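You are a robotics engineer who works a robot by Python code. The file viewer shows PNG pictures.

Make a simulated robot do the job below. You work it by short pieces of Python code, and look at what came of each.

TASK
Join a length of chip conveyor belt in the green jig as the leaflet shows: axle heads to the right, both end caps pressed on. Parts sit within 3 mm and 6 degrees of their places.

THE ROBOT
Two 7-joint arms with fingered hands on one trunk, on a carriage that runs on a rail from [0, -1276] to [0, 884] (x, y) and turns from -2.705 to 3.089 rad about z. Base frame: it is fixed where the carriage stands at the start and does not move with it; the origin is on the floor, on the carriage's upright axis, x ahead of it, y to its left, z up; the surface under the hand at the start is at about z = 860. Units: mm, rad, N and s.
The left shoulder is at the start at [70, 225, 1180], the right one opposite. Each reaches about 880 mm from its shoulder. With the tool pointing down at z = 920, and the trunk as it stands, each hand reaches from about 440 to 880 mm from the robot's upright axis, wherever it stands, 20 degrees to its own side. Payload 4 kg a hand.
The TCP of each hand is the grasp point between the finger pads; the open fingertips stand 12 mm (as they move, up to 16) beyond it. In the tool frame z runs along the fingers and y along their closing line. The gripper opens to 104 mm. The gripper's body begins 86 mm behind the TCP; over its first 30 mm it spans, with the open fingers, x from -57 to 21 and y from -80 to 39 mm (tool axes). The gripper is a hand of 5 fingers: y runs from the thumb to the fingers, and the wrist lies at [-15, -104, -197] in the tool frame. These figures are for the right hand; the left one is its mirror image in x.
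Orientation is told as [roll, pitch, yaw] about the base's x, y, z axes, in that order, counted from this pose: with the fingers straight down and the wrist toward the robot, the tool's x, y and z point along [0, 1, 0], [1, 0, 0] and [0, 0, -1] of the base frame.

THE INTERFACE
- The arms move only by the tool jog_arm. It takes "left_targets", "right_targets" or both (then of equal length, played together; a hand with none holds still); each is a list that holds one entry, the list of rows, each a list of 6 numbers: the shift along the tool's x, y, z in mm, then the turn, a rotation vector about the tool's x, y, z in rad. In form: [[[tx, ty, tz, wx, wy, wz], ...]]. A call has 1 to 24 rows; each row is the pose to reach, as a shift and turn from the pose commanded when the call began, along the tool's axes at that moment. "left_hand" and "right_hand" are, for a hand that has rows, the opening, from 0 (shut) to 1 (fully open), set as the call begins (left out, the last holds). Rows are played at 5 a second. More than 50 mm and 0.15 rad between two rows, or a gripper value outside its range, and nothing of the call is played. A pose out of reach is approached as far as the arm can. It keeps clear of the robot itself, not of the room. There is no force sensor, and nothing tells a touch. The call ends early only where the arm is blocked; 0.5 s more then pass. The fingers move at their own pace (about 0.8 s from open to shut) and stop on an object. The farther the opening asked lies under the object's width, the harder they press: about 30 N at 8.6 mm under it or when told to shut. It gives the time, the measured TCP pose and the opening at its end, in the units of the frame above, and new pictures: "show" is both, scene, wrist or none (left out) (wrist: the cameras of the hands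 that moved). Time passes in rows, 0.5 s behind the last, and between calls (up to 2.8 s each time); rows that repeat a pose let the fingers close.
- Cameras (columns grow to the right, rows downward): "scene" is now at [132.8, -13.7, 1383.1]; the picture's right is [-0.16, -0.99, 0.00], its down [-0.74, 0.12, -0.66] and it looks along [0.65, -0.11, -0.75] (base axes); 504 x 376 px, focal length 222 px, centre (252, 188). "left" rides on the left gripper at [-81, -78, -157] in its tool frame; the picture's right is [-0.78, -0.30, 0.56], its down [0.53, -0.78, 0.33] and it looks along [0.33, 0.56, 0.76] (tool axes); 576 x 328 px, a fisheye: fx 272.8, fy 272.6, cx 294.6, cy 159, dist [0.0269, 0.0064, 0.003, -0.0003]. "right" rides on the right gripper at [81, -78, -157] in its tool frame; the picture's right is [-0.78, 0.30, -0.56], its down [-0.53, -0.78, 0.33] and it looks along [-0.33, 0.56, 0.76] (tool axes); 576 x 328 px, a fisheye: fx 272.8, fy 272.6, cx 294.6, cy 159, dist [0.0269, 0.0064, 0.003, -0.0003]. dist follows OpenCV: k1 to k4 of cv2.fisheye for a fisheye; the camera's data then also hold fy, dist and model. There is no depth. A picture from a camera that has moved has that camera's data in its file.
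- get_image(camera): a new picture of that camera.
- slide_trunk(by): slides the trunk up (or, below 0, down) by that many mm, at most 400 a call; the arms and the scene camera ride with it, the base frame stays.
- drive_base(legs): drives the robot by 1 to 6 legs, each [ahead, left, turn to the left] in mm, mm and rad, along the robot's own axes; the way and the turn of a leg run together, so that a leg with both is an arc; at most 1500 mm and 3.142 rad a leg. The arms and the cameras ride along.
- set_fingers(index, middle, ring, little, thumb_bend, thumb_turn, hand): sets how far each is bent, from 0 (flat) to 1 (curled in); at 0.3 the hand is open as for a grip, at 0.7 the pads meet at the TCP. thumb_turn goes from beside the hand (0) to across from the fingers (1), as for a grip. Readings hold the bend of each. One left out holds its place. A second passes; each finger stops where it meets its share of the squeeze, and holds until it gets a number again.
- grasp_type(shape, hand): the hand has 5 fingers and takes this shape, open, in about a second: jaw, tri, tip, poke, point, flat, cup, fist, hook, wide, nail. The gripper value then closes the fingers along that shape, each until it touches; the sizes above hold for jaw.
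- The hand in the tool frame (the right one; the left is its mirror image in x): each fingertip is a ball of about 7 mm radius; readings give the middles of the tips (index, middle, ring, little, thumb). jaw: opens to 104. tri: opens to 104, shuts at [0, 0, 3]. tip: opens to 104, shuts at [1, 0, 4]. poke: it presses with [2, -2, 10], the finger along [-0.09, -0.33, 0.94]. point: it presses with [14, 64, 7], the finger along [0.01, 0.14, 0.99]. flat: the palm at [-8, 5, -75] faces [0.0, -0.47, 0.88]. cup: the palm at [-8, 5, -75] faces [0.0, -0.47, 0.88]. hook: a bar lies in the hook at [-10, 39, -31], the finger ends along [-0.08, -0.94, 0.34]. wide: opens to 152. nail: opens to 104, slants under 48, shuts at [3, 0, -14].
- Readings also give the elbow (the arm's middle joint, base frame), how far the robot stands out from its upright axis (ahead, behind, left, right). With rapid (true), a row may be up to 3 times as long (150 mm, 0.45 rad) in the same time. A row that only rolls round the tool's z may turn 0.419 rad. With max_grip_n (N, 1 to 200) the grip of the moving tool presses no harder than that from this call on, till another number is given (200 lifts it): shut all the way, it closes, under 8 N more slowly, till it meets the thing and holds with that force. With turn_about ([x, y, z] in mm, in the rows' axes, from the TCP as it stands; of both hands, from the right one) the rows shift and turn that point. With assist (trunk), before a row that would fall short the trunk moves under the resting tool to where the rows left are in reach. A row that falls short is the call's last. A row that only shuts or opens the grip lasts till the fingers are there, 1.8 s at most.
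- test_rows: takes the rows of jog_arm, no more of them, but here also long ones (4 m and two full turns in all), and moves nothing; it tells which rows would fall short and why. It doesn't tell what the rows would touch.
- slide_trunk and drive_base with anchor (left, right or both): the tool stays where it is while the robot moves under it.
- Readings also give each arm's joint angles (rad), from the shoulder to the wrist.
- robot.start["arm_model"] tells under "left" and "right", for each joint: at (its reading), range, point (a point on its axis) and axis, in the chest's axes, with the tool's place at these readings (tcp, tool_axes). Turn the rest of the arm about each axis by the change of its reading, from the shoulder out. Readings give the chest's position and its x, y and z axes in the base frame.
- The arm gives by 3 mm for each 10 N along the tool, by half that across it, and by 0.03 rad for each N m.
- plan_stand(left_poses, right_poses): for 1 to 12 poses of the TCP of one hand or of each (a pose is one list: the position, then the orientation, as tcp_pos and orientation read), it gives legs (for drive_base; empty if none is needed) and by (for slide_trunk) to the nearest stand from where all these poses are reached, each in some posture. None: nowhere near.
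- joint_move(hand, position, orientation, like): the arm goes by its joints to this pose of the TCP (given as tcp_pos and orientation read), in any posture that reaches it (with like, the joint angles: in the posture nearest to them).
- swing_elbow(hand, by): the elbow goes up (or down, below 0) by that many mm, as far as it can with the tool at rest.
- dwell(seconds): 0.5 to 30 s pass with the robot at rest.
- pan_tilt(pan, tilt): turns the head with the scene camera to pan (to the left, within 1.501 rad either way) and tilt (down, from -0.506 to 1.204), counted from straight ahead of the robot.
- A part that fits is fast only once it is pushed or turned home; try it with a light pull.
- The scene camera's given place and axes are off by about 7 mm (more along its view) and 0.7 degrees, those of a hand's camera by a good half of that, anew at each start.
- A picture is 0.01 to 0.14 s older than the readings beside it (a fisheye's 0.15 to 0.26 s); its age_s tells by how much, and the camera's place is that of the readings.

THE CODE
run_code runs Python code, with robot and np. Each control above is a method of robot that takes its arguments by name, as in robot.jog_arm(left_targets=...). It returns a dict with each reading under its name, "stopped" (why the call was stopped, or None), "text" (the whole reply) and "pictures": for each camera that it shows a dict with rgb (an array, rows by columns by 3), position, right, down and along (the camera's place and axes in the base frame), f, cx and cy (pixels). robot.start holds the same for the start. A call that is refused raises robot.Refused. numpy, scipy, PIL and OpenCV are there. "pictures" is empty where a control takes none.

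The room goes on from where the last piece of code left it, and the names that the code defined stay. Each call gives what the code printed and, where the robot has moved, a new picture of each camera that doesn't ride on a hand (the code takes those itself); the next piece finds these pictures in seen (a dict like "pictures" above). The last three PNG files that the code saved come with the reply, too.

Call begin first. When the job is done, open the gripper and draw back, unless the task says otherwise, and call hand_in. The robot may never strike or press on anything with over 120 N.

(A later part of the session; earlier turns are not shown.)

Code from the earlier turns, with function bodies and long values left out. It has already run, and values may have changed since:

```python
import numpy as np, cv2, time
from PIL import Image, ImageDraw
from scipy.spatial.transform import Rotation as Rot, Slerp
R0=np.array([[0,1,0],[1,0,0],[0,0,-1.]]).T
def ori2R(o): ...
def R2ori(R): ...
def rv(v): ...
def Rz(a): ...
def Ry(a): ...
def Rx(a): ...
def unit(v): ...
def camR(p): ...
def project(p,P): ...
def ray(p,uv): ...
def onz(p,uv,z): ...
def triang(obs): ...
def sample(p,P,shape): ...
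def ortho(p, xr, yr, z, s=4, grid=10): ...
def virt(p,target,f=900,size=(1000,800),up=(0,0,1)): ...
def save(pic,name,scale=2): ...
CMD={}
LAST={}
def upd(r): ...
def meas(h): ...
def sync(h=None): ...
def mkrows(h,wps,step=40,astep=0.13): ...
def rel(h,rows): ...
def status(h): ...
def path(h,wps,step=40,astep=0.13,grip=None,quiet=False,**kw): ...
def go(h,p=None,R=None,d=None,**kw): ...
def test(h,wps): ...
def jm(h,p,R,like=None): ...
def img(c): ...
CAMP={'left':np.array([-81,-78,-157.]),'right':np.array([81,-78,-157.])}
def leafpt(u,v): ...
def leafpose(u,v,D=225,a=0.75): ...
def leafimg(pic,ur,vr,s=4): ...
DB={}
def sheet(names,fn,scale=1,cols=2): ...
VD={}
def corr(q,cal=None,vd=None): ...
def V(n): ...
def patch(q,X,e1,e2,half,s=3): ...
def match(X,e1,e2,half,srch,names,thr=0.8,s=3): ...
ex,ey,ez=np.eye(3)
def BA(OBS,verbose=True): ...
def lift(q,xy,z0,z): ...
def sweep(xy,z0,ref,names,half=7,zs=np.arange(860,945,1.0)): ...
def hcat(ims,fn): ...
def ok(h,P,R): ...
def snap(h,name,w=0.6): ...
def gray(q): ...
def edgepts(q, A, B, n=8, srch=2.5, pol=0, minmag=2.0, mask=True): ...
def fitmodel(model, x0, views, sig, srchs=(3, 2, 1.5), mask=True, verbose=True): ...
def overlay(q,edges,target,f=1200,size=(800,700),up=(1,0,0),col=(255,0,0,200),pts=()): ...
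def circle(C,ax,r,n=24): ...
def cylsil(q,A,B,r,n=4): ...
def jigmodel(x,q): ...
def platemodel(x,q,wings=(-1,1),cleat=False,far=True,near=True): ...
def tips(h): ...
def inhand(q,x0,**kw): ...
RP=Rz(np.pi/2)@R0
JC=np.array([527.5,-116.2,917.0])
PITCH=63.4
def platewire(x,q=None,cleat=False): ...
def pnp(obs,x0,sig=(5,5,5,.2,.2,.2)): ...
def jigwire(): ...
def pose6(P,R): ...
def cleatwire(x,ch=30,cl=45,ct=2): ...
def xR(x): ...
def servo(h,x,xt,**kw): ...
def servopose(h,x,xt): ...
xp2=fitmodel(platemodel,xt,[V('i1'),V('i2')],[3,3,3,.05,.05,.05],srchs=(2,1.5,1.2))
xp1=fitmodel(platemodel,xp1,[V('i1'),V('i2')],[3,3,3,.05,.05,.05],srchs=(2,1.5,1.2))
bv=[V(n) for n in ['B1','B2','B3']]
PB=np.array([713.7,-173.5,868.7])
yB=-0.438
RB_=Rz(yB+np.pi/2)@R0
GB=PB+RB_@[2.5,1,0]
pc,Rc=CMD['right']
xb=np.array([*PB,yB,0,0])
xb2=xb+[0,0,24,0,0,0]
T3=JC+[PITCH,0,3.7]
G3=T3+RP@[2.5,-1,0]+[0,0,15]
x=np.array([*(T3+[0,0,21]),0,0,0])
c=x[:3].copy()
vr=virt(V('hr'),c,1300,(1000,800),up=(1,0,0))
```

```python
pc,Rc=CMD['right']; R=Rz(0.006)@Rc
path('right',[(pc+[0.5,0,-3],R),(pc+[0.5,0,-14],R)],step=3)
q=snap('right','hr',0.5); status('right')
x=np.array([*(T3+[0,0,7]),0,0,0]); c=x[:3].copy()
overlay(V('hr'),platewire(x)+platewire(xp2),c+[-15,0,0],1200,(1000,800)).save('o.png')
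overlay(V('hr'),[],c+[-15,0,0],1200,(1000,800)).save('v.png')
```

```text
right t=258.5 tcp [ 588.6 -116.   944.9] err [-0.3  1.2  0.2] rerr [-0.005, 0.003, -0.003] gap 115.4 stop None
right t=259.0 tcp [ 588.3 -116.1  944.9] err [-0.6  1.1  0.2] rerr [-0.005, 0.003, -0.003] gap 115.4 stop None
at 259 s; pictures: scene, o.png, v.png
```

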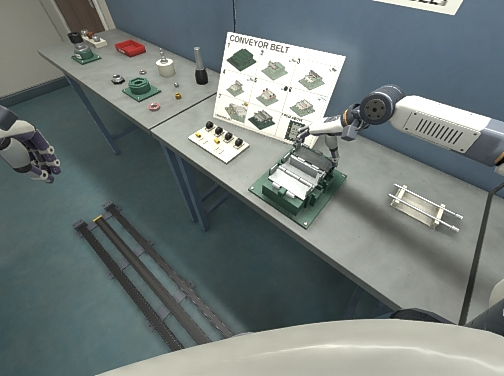

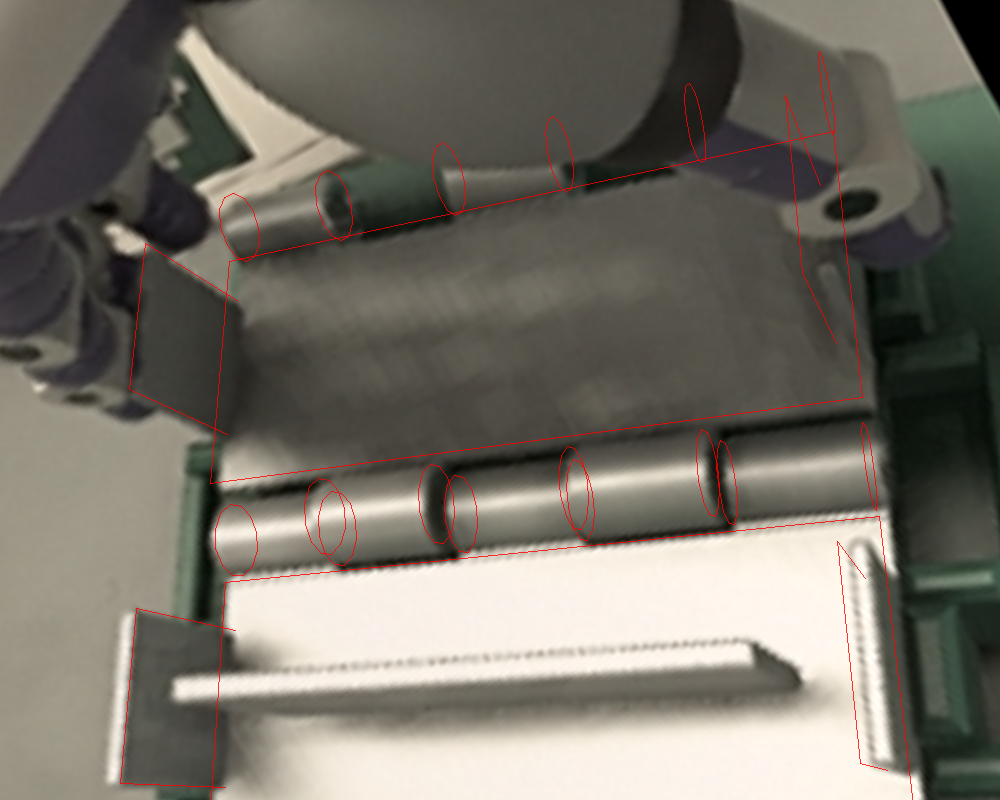

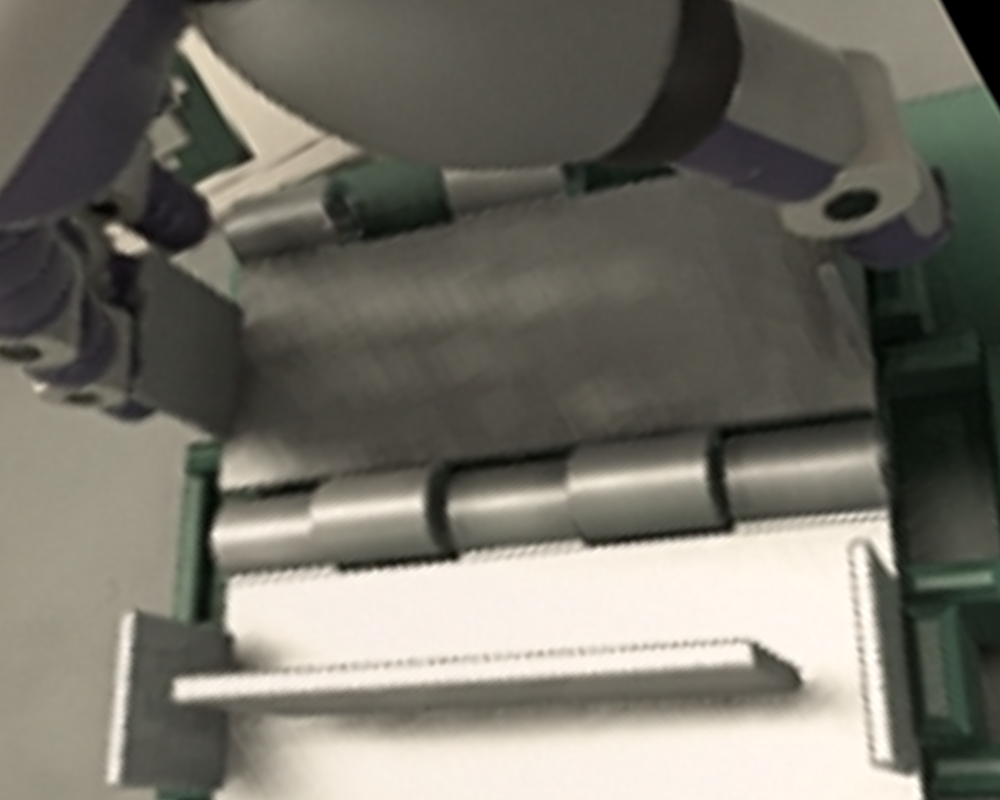

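```python
go('right',d=[0,0,-6.5],step=1.7)
q=snap('right','hr',0.5); status('right')
x=np.array([*(T3+[0,0,-0.5]),0,0,0]); c=x[:3].copy()
overlay(V('hr'),platewire(x)+platewire(xp2),c+[-15,0,0],1200,(1000,800)).save('o.png')
overlay(V('hr'),[],c+[-15,0,0],1200,(1000,800)).save('v.png')
```

```text
right t=260.5 tcp [ 590.  -117.1  938.8] err [1.1 0.1 0.6] rerr [0.0, 0.0, -0.003] gap 115.4 stop None
right t=261.0 tcp [ 589.8 -117.2  938.7] err [0.9 0.  0.5] rerr [0.002, 0.0, -0.003] gap 115.4 stop None
at 261 s; pictures: scene, o.png, v.png
```

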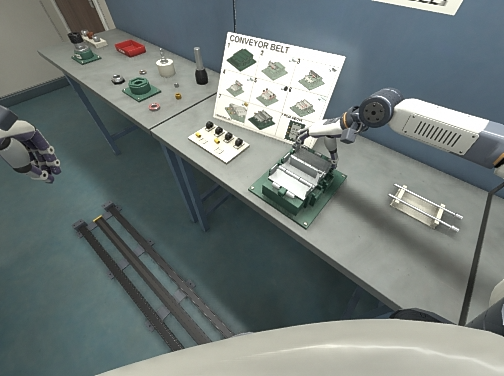

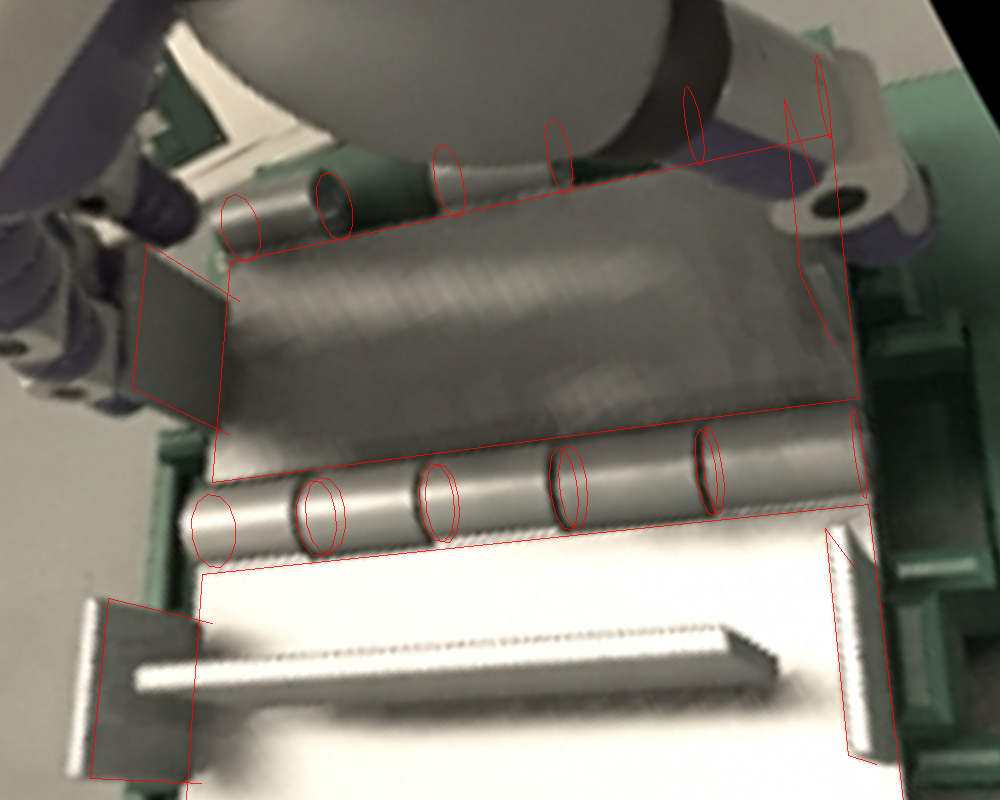

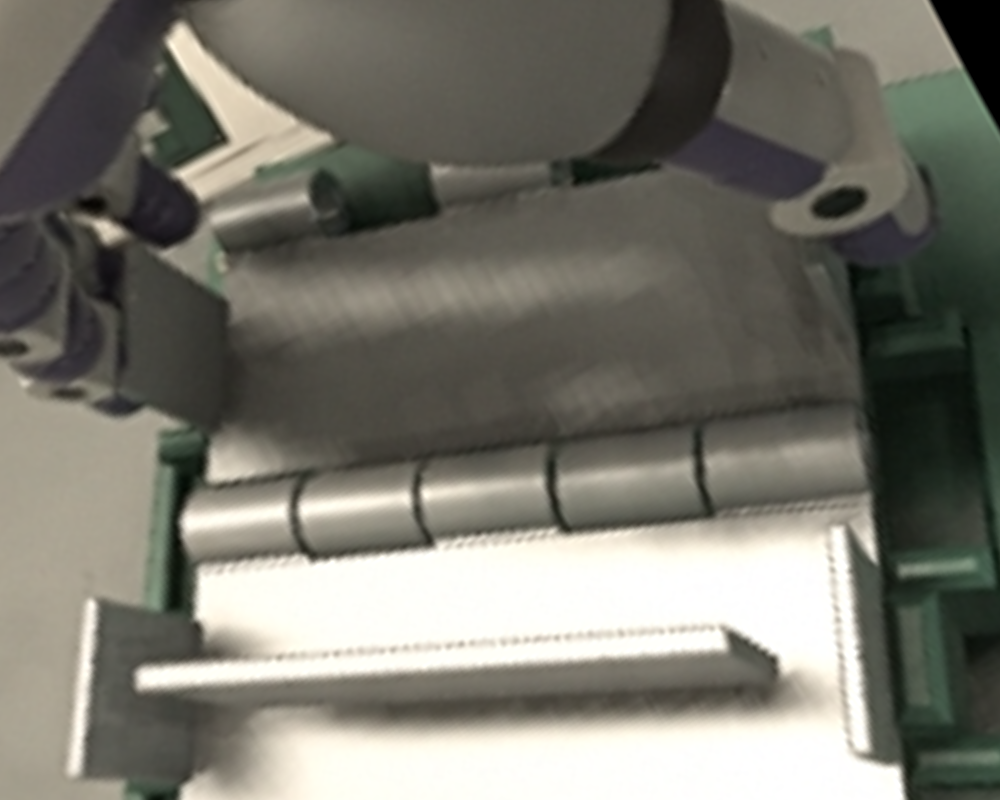

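```python
go('right',d=[0,0,-0.7],quiet=True)
pc,Rc=CMD['right']; path('right',[(pc,Rc)]*3,grip=0.92,quiet=True)
go('right',d=[0,0,55],step=12,quiet=True)
go('right',[620,-150,1000],Rz(np.pi/2)@R0,quiet=True)
upd(robot.grasp_type(shape='jaw',hand='right'))
go('right',grip=0.2,quiet=True); snap('right','i1')
go('right',[570,-215,985],Rz(0.3)@R0,quiet=True); snap('right','i2')
vs=[V('i1'),V('i2')]
xp3=fitmodel(platemodel,x,vs,[3,3,3,.05,.05,.05],srchs=(2,1.5,1.2))
xp2=fitmodel(platemodel,xp2,vs,[3,3,3,.05,.05,.05],srchs=(2,1.5,1.2))
xp1=fitmodel(platemodel,xp1,vs,[3,3,3,.05,.05,.05],srchs=(2,1.5,1.2))
hcat([ortho(V(n),(420,640),(-200,-30),919,4.5,10) for n in ['i1','i2']],'o.png')
```

```text
fit [589.728, -116.97, 920.715, 0.004, 0.005, 0.008] 
 sd [0.103, 0.114, 0.23, 0.002, 0.003, 0.006] n 90 med px 0.13
fit [526.691, -117.029, 920.569, 0.009, 0.006, -0.004] 
 sd [0.066, 0.103, 0.217, 0.002, 0.003, 0.009] n 89 med px 0.15
fit [463.142, -116.524, 920.589, -0.002, 0.005, -0.009] 
 sd [0.073, 0.091, 0.203, 0.002, 0.003, 0.009] n 90 med px 0.21
at 272 s; pictures: scene, o.png
```

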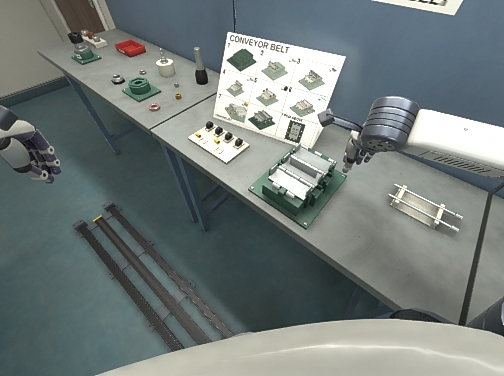

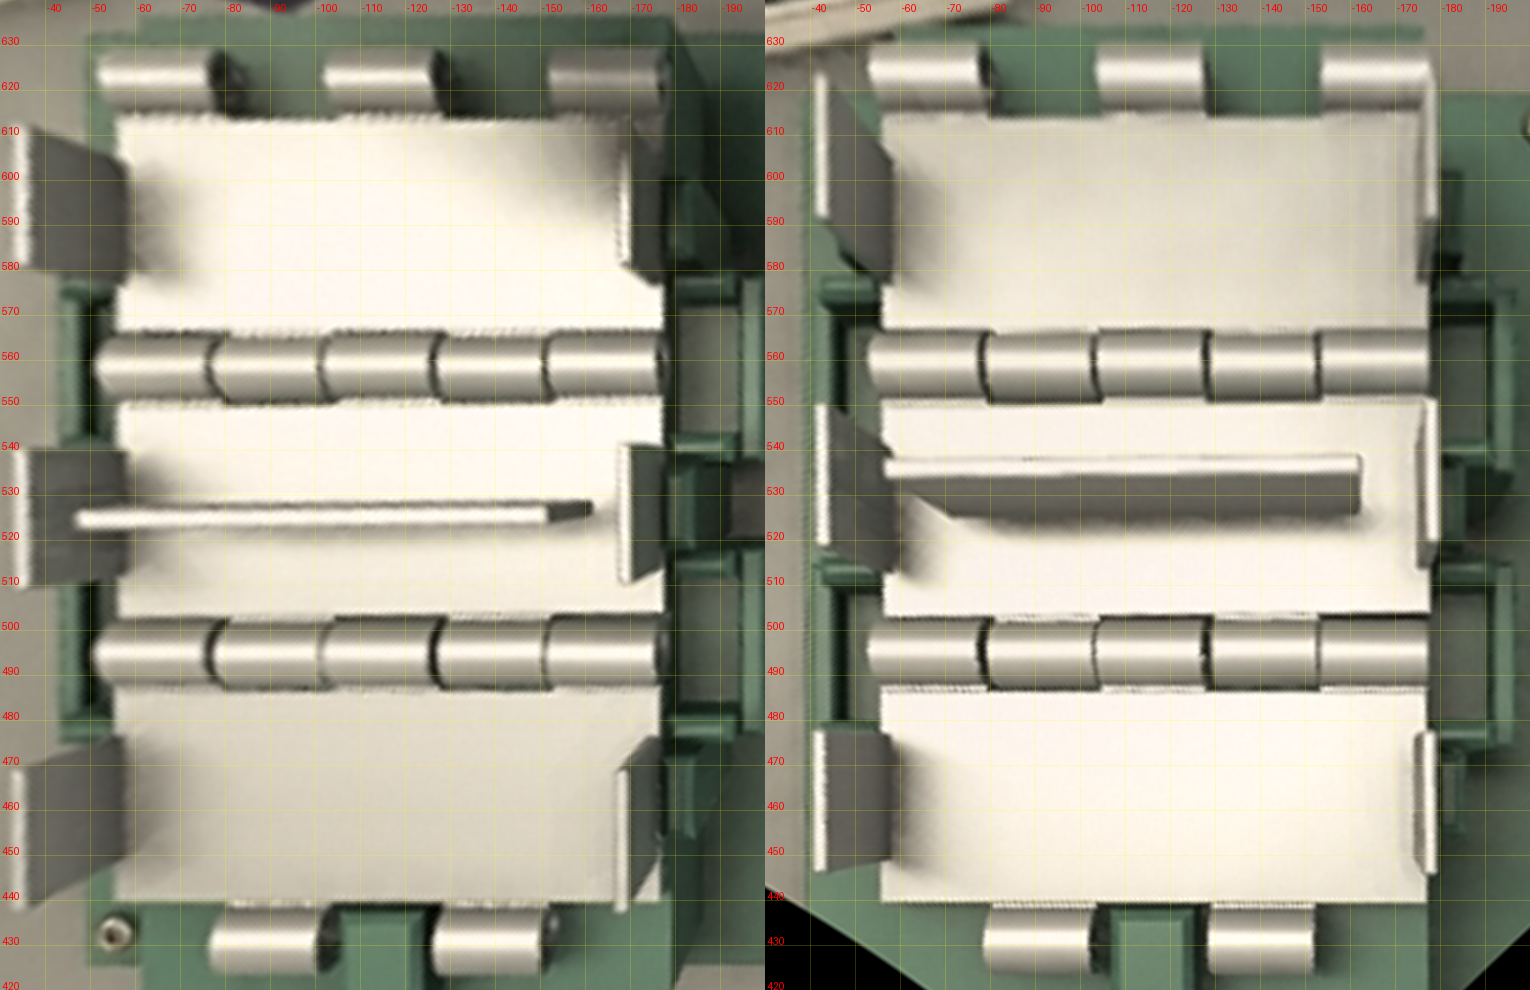

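```python
go('right',[600,-250,1100],Rz(0.9)@R0,quiet=True)
r=upd(robot.drive_base(legs=[[0,0,-0.897]])); sync(); print(r['robot x, y, heading'],r['stopped'])
r=upd(robot.drive_base(legs=[[0,373,0]])); sync(); print(r['robot x, y, heading'],r['stopped'])
print(CMD['left'][0],CMD['right'][0])
for sh in ('tip','tri','nail'):
    r=upd(robot.grasp_type(shape=sh,hand='left')); print(sh,r['left_finger_gap'],r['left_bend'],r['left_fingertips'])
    for g in (0.42,0.3,0.15):
        pc,Rc=CMD['left']; path('left',[(pc,Rc)]*3,grip=g,quiet=True); print('  ',g,LAST['left_finger_gap'],LAST['left_bend'],LAST['left_fingertips'])
        if g==0.3: snap('left','sh_'+sh,0)
sheet(['sh_tip','sh_tri','sh_nail'],'s.png',1.3)
```

```text
[-2.1, -371.6, 0.005] None
[-1.0, -1.9, 0.007] None
[ 466.8  298.5 1092.1] [ 474.6 -392.1 1099.5]
tip 95.3 [0.33, 0.92, 0.93, 0.93, 0.33, 0.98] [[-0.2, 53.0, 4.4], [8.4, -5.6, -44.9], [24.9, -8.2, -51.0], [36.4, -9.4, -56.7], [0.0, -59.1, 1.9]]
   0.42 41.5 [0.52, 0.93, 0.95, 0.96, 0.54, 1.0] [[-0.2, 29.1, 3.9], [9.1, -3.8, -46.8], [25.1, -6.9, -55.2], [36.7, -8.0, -61.7], [1.1, -29.2, 3.1]]
   0.3 29.5 [0.57, 0.93, 0.95, 0.96, 0.59, 1.0] [[-0.1, 22.1, 4.1], [9.1, -3.8, -46.8], [25.1, -6.9, -55.2], [36.3, -7.7, -62.0], [-0.1, -23.3, 3.2]]
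   0.15 13.1 [0.64, 0.93, 0.95, 0.96, 0.65, 1.0] [[-0.2, 13.8, 4.1], [9.1, -3.8, -46.8], [24.7, -6.4, -55.8], [36.3, -7.7, -62.0], [0.3, -16.2, 3.3]]
tri 99.2 [0.32, 0.34, 0.95, 0.96, 0.3, 0.98] [[-8.0, 57.5, 2.7], [9.2, 54.2, 3.7], [24.6, -6.8, -54.6], [36.3, -7.7, -62.0], [-0.1, -58.8, 2.1]]
   0.42 43.9 [0.54, 0.53, 0.95, 0.96, 0.52, 1.0] [[-9.7, 29.0, 3.2], [8.8, 29.7, 3.9], [24.6, -6.8, -54.6], [37.2, -7.7, -61.8], [0.3, -28.9, 2.3]]
   0.3 31.2 [0.58, 0.58, 0.95, 0.96, 0.58, 1.0] [[-8.0, 22.6, 4.2], [8.7, 23.4, 4.4], [25.3, -7.1, -56.1], [35.3, -8.3, -61.8], [-0.3, -21.6, 2.4]]
   0.15 15.9 [0.64, 0.64, 0.95, 0.96, 0.64, 1.0] [[-7.8, 14.4, 3.2], [8.7, 15.6, 4.1], [25.8, -6.8, -54.9], [36.8, -8.0, -62.1], [0.1, -16.0, 2.8]]
nail 91.2 [0.32, 0.92, 0.95, 0.96, 0.34, 1.0] [[-1.4, 58.2, 1.8], [8.6, -4.3, -44.5], [25.8, -6.8, -54.9], [36.8, -8.0, -62.1], [-0.3, -58.0, 1.1]]
   0.42 43.3 [0.62, 0.93, 0.95, 0.96, 0.4, 1.0] [[-1.1, 28.9, -14.5], [8.7, -4.4, -47.3], [25.8, -6.8, -54.9], [36.1, -7.0, -62.6], [-1.5, -30.1, -14.7]]
   0.3 30.3 [0.7, 0.93, 0.95, 0.96, 0.5, 1.0] [[-2.3, 23.2, -13.2], [8.7, -4.4, -47.3], [25.8, -6.8, -54.9], [36.8, -7.9, -61.2], [-2.2, -23.3, -14.7]]
   0.15 15.2 [0.73, 0.93, 0.95, 0.96, 0.5, 1.0] [[-3.4, 14.7, -12.9], [8.7, -4.4, -47.3], [25.8, -6.8, -54.9], [35.6, -8.5, -62.3], [-1.7, -16.1, -15.0]]
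at 296 s; pictures: scene, s.png
```

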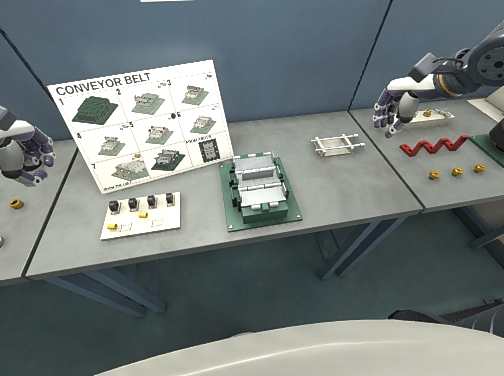

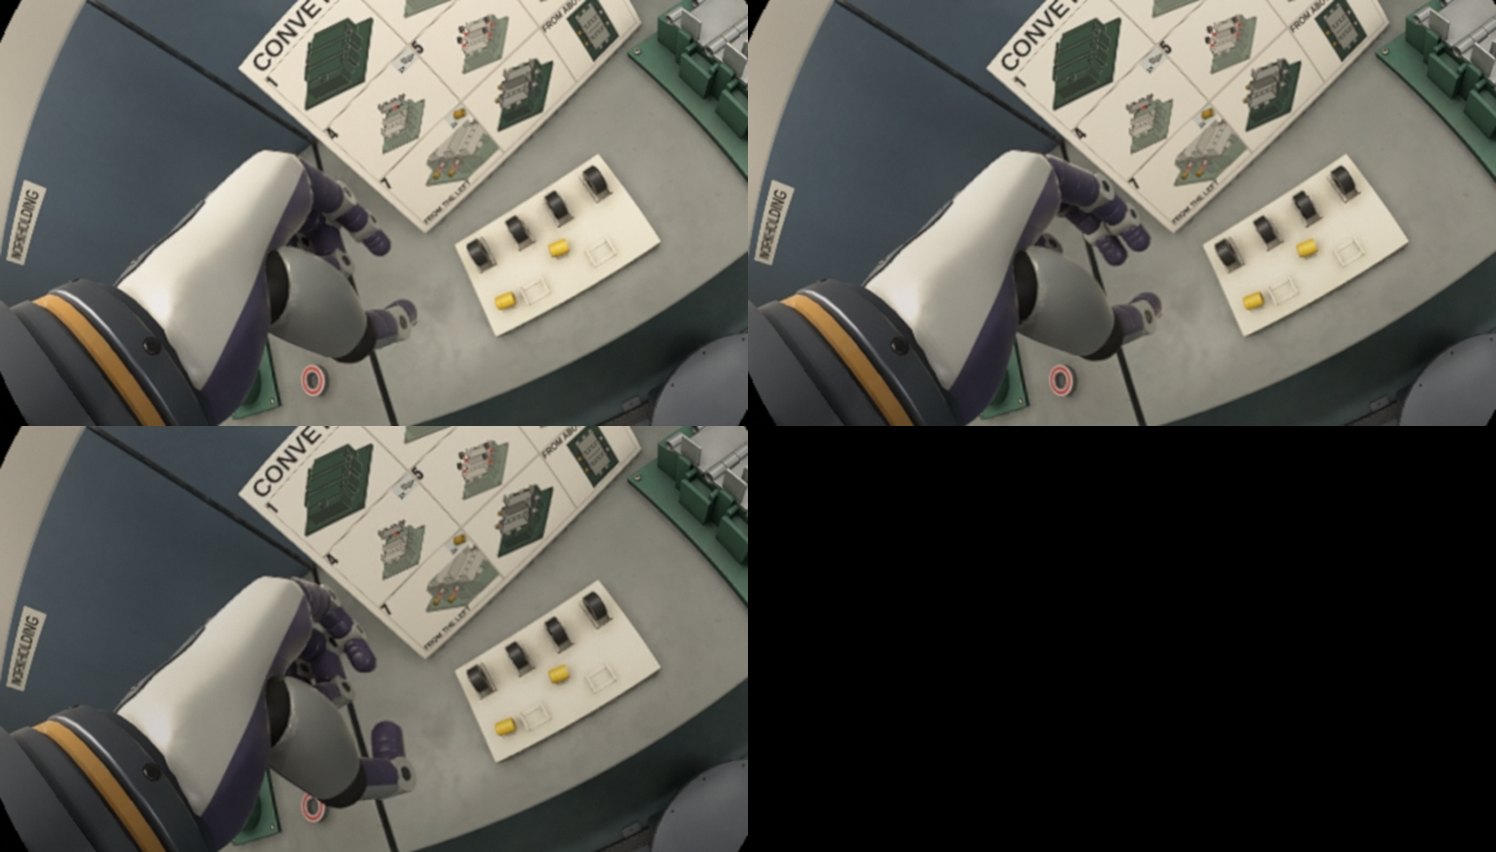

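```python
upd(robot.grasp_type(shape='tip',hand='left'))
go('left',grip=0.46,quiet=True)
for nm,P,R in [('u1',[520,320,950],R0),('u2',[510,250,945],Rz(-0.5)@R0),('u3',[540,230,945],Rz(0.4)@R0)]:
    go('left',P,R,quiet=True); snap('left',nm)
def cylout(q,C,ax,r,h,n=24):
    # outline of a convex cylinder as seen from q, as short oriented segments (object on the left)
    ax=unit(ax); v=q['position']-C; sg=1 if v@ax>0 else -1
    a=unit(np.cross(ax,[0.1,0.02,1])); b=np.cross(ax,a); E=[]
    ts=np.linspace(0,2*np.pi,n+1)
    for e in(1,-1):
        for i in range(n):
            t=(ts[i]+ts[i+1])/2; nn=a*np.cos(t)+b*np.sin(t); X=C+ax*h*e+nn*r
            vis=(q['position']-X)@nn>0; fv=(q['position']-X)@ax*e>0
            if vis!=fv:
                d=np.cross(ax,nn)*0.5; E.append((X-d,X+d,1))
            else: E.append(None)
    E+=cylsil(q,C-ax*h*0.8,C+ax*h*0.8,r,5)
    return E
def cylwire(C,ax,r,h,rb=None):
    ax=unit(ax); E=circle(C+ax*h,ax,r)+circle(C-ax*h,ax,r)
    if rb: E+=circle(C+ax*h,ax,rb,12)+circle(C-ax*h,ax,rb,12)
    return E
uv_=[V(n) for n in ['u1','u2','u3','t1','t2','t4']]
RO=[]
for y in (293,243,193,143):
    f=lambda x,q:[e if (e is not None and e[0][2]>x[2]-6) else None for e in cylout(q,np.array(x[:3]),ey,x[3],x[4])]
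    RO.append(fitmodel(f,[526,y,886,16,6.5],uv_,[3,3,3,1,1],srchs=(4,3,2,1.5)))
ed=lambda:[e for x in RO for e in cylwire(x[:3],ey,x[3],x[4],4.7)]
S=Image.new('RGB',(1400,1200))
for i,n in enumerate(['u1','u2','u3']): S.paste(overlay(V(n),ed(),[526,218,886],1400,(1400,400)),(0,400*i))
S.save('o.png')
```

```text
fit [527.402, 289.048, 886.562, 14.275, 6.495] 
 sd [0.351, 0.257, 0.878, 0.112, 0.131] n 54 med px 0.27
fit [525.203, 238.668, 885.891, 16.76, 6.806] 
 sd [0.115, 0.07, 0.452, 0.101, 0.07] n 82 med px 0.26
fit [525.388, 188.651, 886.052, 16.732, 6.289] 
 sd [0.083, 0.067, 0.268, 0.067, 0.081] n 104 med px 0.25
fit [525.43, 138.974, 885.964, 16.813, 6.223] 
 sd [0.079, 0.068, 0.243, 0.062, 0.078] n 119 med px 0.27
at 304 s; pictures: scene, o.png
```

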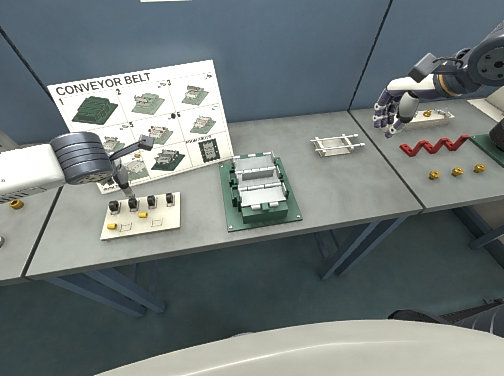

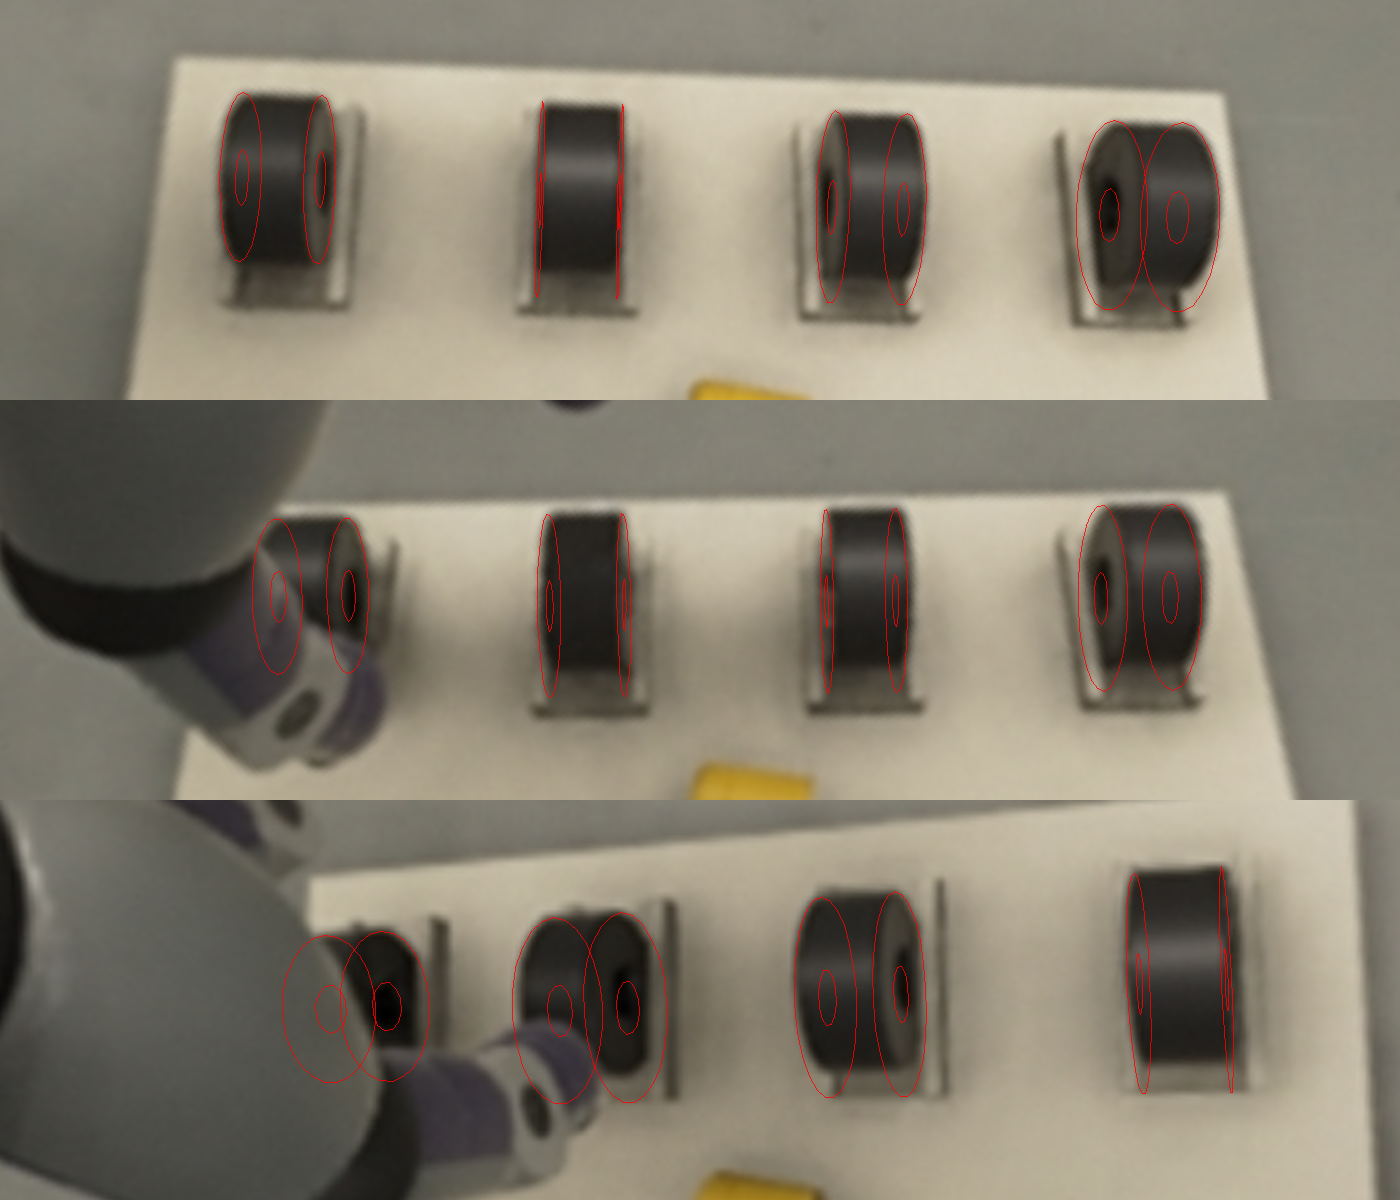

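```python
RO=[]
for y in (289,239,189,139):
    f=lambda x,q:[e if (e is not None and e[0][2]>x[2]-8) else None for e in cylout(q,np.array(x[:3]),ey,x[3],x[4])]
    RO.append(fitmodel(f,[527.5,y,886,14.5,6.5],uv_,[2,2,2,.7,.5],srchs=(1.5,1.5,1.2)))
S=Image.new('RGB',(1400,1200))
for i,n in enumerate(['u1','u2','u3']): S.paste(overlay(V(n),ed(),[526,218,886],1400,(1400,400)),(0,400*i))
S.save('o.png')
hcat([ortho(V(n),(450,605),yr,917,6,5) for n,yr in [('t9',(-70,-25)),('t7',(-70,-25)),('r1',(-210,-165)),('c7',(-210,-165)),('r3',(-210,-165))]],'o2.png')
```

```text
fit [527.39, 288.951, 886.57, 14.257, 6.591] 
 sd [0.329, 0.236, 0.821, 0.108, 0.112] n 56 med px 0.27
fit [527.303, 238.741, 887.169, 14.387, 6.824] 
 sd [0.109, 0.066, 0.302, 0.063, 0.064] n 95 med px 0.24
fit [527.407, 188.643, 887.191, 14.358, 6.668] 
 sd [0.078, 0.057, 0.209, 0.055, 0.069] n 123 med px 0.22
fit [527.46, 138.788, 887.188, 14.452, 6.557] 
 sd [0.074, 0.058, 0.201, 0.053, 0.065] n 140 med px 0.24
at 304 s; pictures: o.png, o2.png
```

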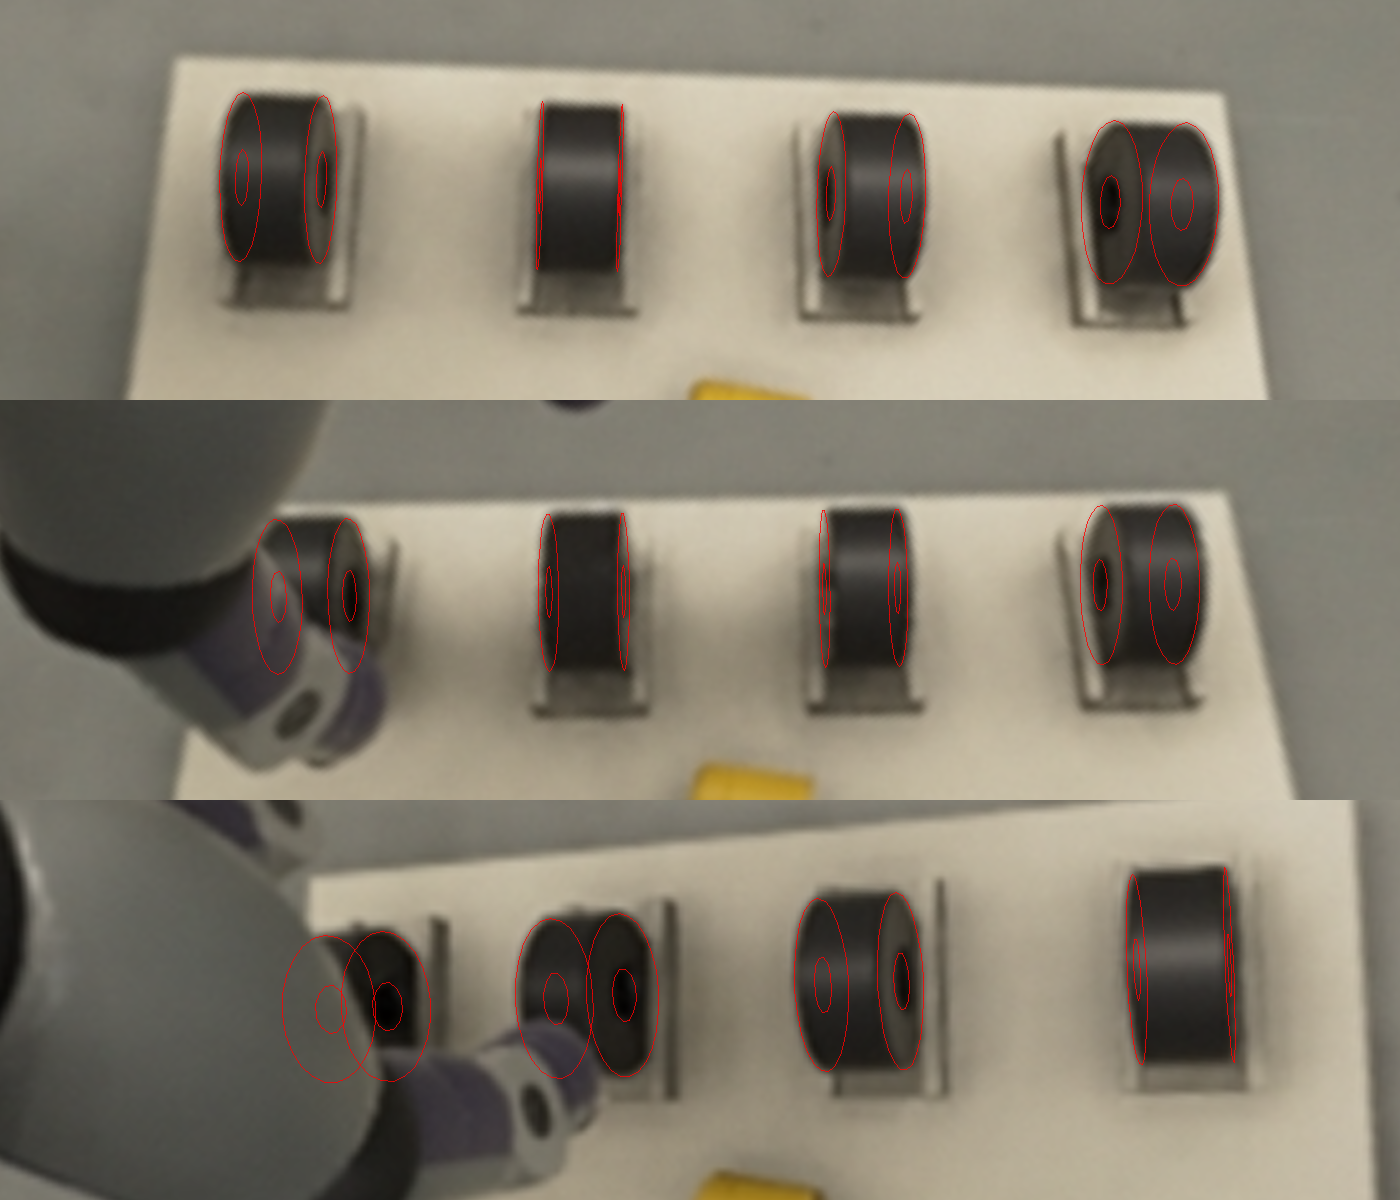

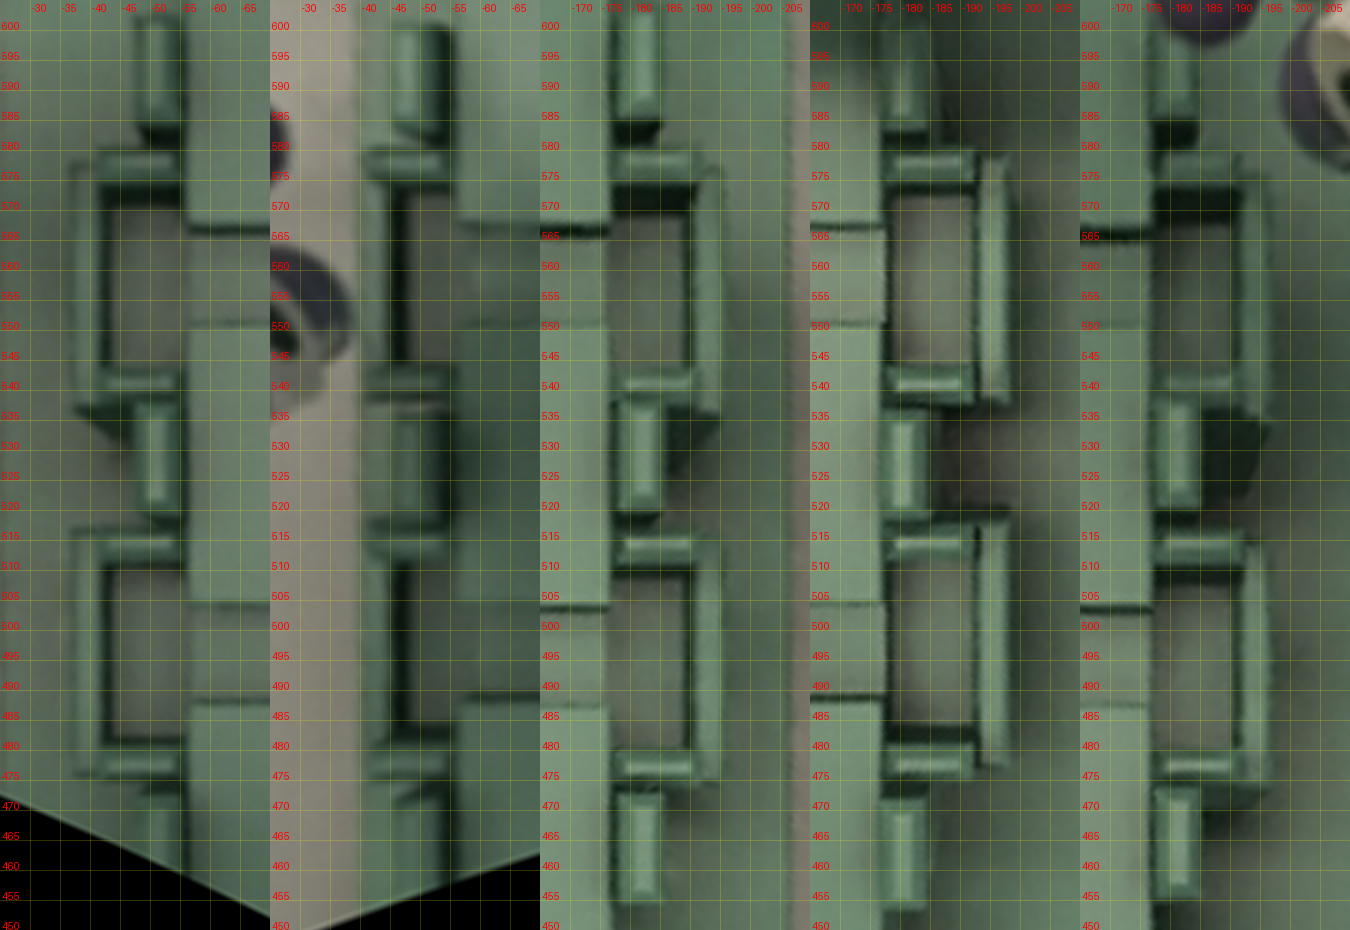

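```python
RR,RH=14.3,6.55
def rollmodel(x,q,top=False):
    ax=Rz(x[3])@Rx(x[4])@ey
    return cylout(q,np.array(x[:3]),ax,RR,RH)
def rollwire(x): return cylwire(np.array(x[:3]),Rz(x[3])@Rx(x[4])@ey,RR,RH,4.7)
def pickroller(y,side):
    C=np.array([527.4,y,887.1]); R=Rx(-0.2*side)@R0
    G=C+[0,0.7*side,4.5]-R@[0,0,3.6]
    go('left',G+[0,0,45],R,grip=0.40,quiet=True)
    go('left',G,R,step=9,quiet=True)
    upd(robot.dwell(seconds=0.5)); status('left')
    path('left',[(G,R)]*6,grip=0.15,max_grip_n=8,quiet=True); status('left'); print(tips('left')[[0,4]]-C)
    snap('left','g',0.5)
    go('left',d=[0,0,25],step=6,quiet=True)
    snap('left','g2',0.5); status('left'); print(tips('left')[[0,4]]-C-[0,0,25])
    hcat([overlay(V('g'),rollwire([*C,0,0]),C,1800,(700,700)),overlay(V('g2'),rollwire([*(C+[0,0,25]),0,0]),C+[0,0,25],1800,(700,700))],'o.png')
    return G-C,R
off,RG=pickroller(288.8,1)
```

```text
left t=307.5 tcp [526.2 290.4 894.9] err [-1.2   0.18 -0.23] rerr [-0.002, 0.001, -0.001] gap 40.7 stop None
left t=309.3 tcp [526.3 290.3 895.3] err [-1.1   0.08  0.17] rerr [-0.002, 0.001, -0.001] gap 24.1 stop None
[[ 17.3    1.19   3.75]
 [-20.5    0.41   4.77]]
left t=311.8 tcp [525.5 291.3 918.6] err [-1.9   1.08 -1.53] rerr [-0.002, 0.001, 0.001] gap 11.4 stop None
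[[ 13.2    2.26   1.74]
 [-16.6    1.65   2.91]]
at 312 s; pictures: scene, o.png
```

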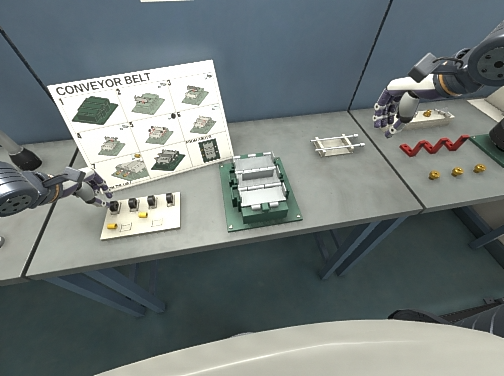

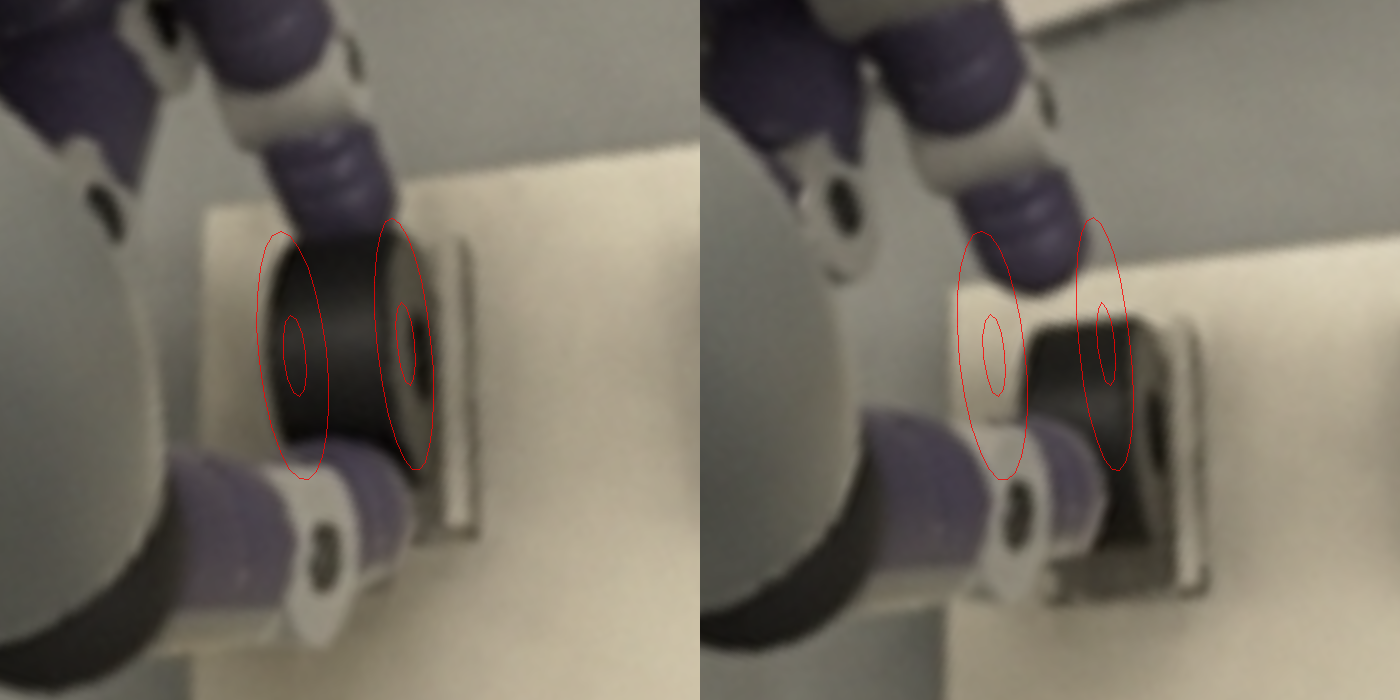

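```python
RM=Rz(-np.pi/2)@R0
go('left',[527,289,960],R0,grip=0.22,quiet=True)
go('left',[560,260,950],RM,quiet=True); snap('left','u4'); print(LAST['left_joint angles'])
go('left',[527.4,288.8,935],RM,quiet=True); snap('left','u5'); status('left'); print(LAST['left_fingertips'])
hcat([overlay(V(n),ed(),[526,260,886],1400,(750,700)) for n in ['u4','u5']],'o.png')
for n in ['u4','u5','g','g2']:
    q=DB[n]; print(q['position'],q['tcp'][0]+q['tcp'][1]@CAMP['left'], q['cmd'][0]+q['cmd'][1]@CAMP['left'])
```

```text
[1.396, 0.948, -1.47, 1.414, 2.082, -1.251, -1.232]
left t=317.9 tcp [525.8 288.  934.7] err [-1.6 -0.8 -0.3] rerr [-0.003, -0.005, 0.001] gap 22.8 stop None
[[-0.4, 18.5, 4.3], [8.4, -4.1, -46.4], [24.5, -6.9, -56.3], [36.3, -8.0, -62.0], [0.3, -18.9, 2.1]]
[ 477.2  339.5 1106. ] [ 476.35  338.6  1104.96] [ 479.  338. 1107.]
[ 443.2  366.5 1090.7] [ 443.95  366.4  1091.06] [ 446.4  366.8 1092. ]
[ 447.8  241.5 1064.8] [ 448.52  242.37 1065.44] [ 449.4   242.02 1065.09]
[ 447.8  243.6 1089.4] [ 447.72  243.37 1088.74] [ 449.4   242.02 1090.09]
at 318 s; pictures: scene, o.png
```

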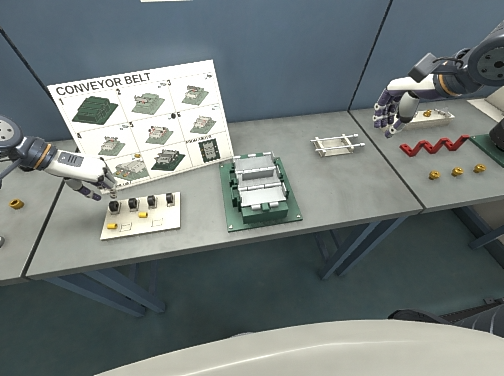

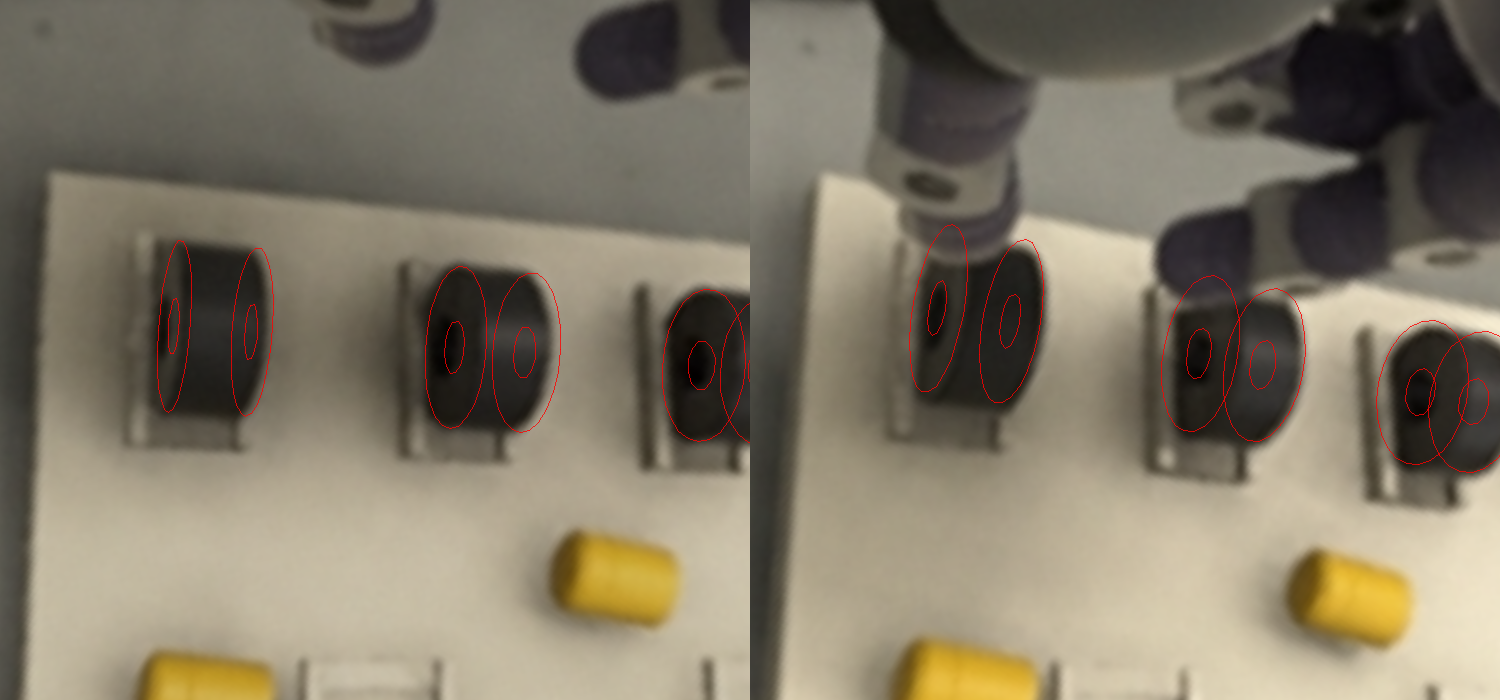

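```python
NOM={}
for h in ('left','right'):
    qs=[q for q in DB.values() if q['h']==h]
    Rn=Rot.from_matrix([q['tcp'][1].T@camR(q) for q in qs]).mean().as_matrix()
    pn=np.mean([q['tcp'][1].T@(q['position']-q['tcp'][0]) for q in qs],0)
    NOM[h]=(pn,Rn); print(h,pn,np.std([q['tcp'][1].T@(q['position']-q['tcp'][0]) for q in qs],0))
    D=[]
    for n in VD:
        q=DB[n]
        if q['h']!=h: continue
        v=V(n); tgt=v['position']+v['along']*220+v['right']*(60 if h=='left' else -60)
        loc=camR(v).T@(tgt-v['position']); row=[]
        for pos,R in [(q['position'],camR(q)),(q['tcp'][0]+q['tcp'][1]@pn,q['tcp'][1]@Rn),(q['cmd'][0]+q['cmd'][1]@pn,q['cmd'][1]@Rn)]:
            o=corr(dict(h=h,position=pos,right=R[:,0],down=R[:,1],along=R[:,2])); row.append(o['position']+camR(o)@loc-tgt)
        D.append(row)
    D=np.array(D); print(' mean',D.mean(0),'\n sd',D.std(0),'\n avg2',D[:,:2].mean(1).std(0),'avg3',D.mean(1).std(0))
```

```text
left [ -80.9   -78.39 -157.11] [1.13 0.77 1.1 ]
 mean [[ 0.   -0.02 -0.05]
 [ 0.29  0.08  0.19]
 [ 0.6  -0.06 -0.79]] 
 sd [[0.55 0.44 0.34]
 [0.69 0.71 0.71]
 [0.56 0.79 0.52]] 
 avg2 [0.43 0.26 0.44] avg3 [0.38 0.33 0.37]
right [  81.18  -78.29 -158.4 ] [1.07 1.01 0.76]
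 mean [[-0.    0.04  0.06]
 [-0.14  0.1  -0.08]
 [-0.22 -0.09  0.19]] 
 sd [[0.6  0.49 0.29]
 [0.77 0.61 0.75]
 [0.6  0.44 0.72]] 
 avg2 [0.39 0.36 0.4 ] avg3 [0.34 0.29 0.44]
at 318 s; pictures: none, as the robot has not moved
```

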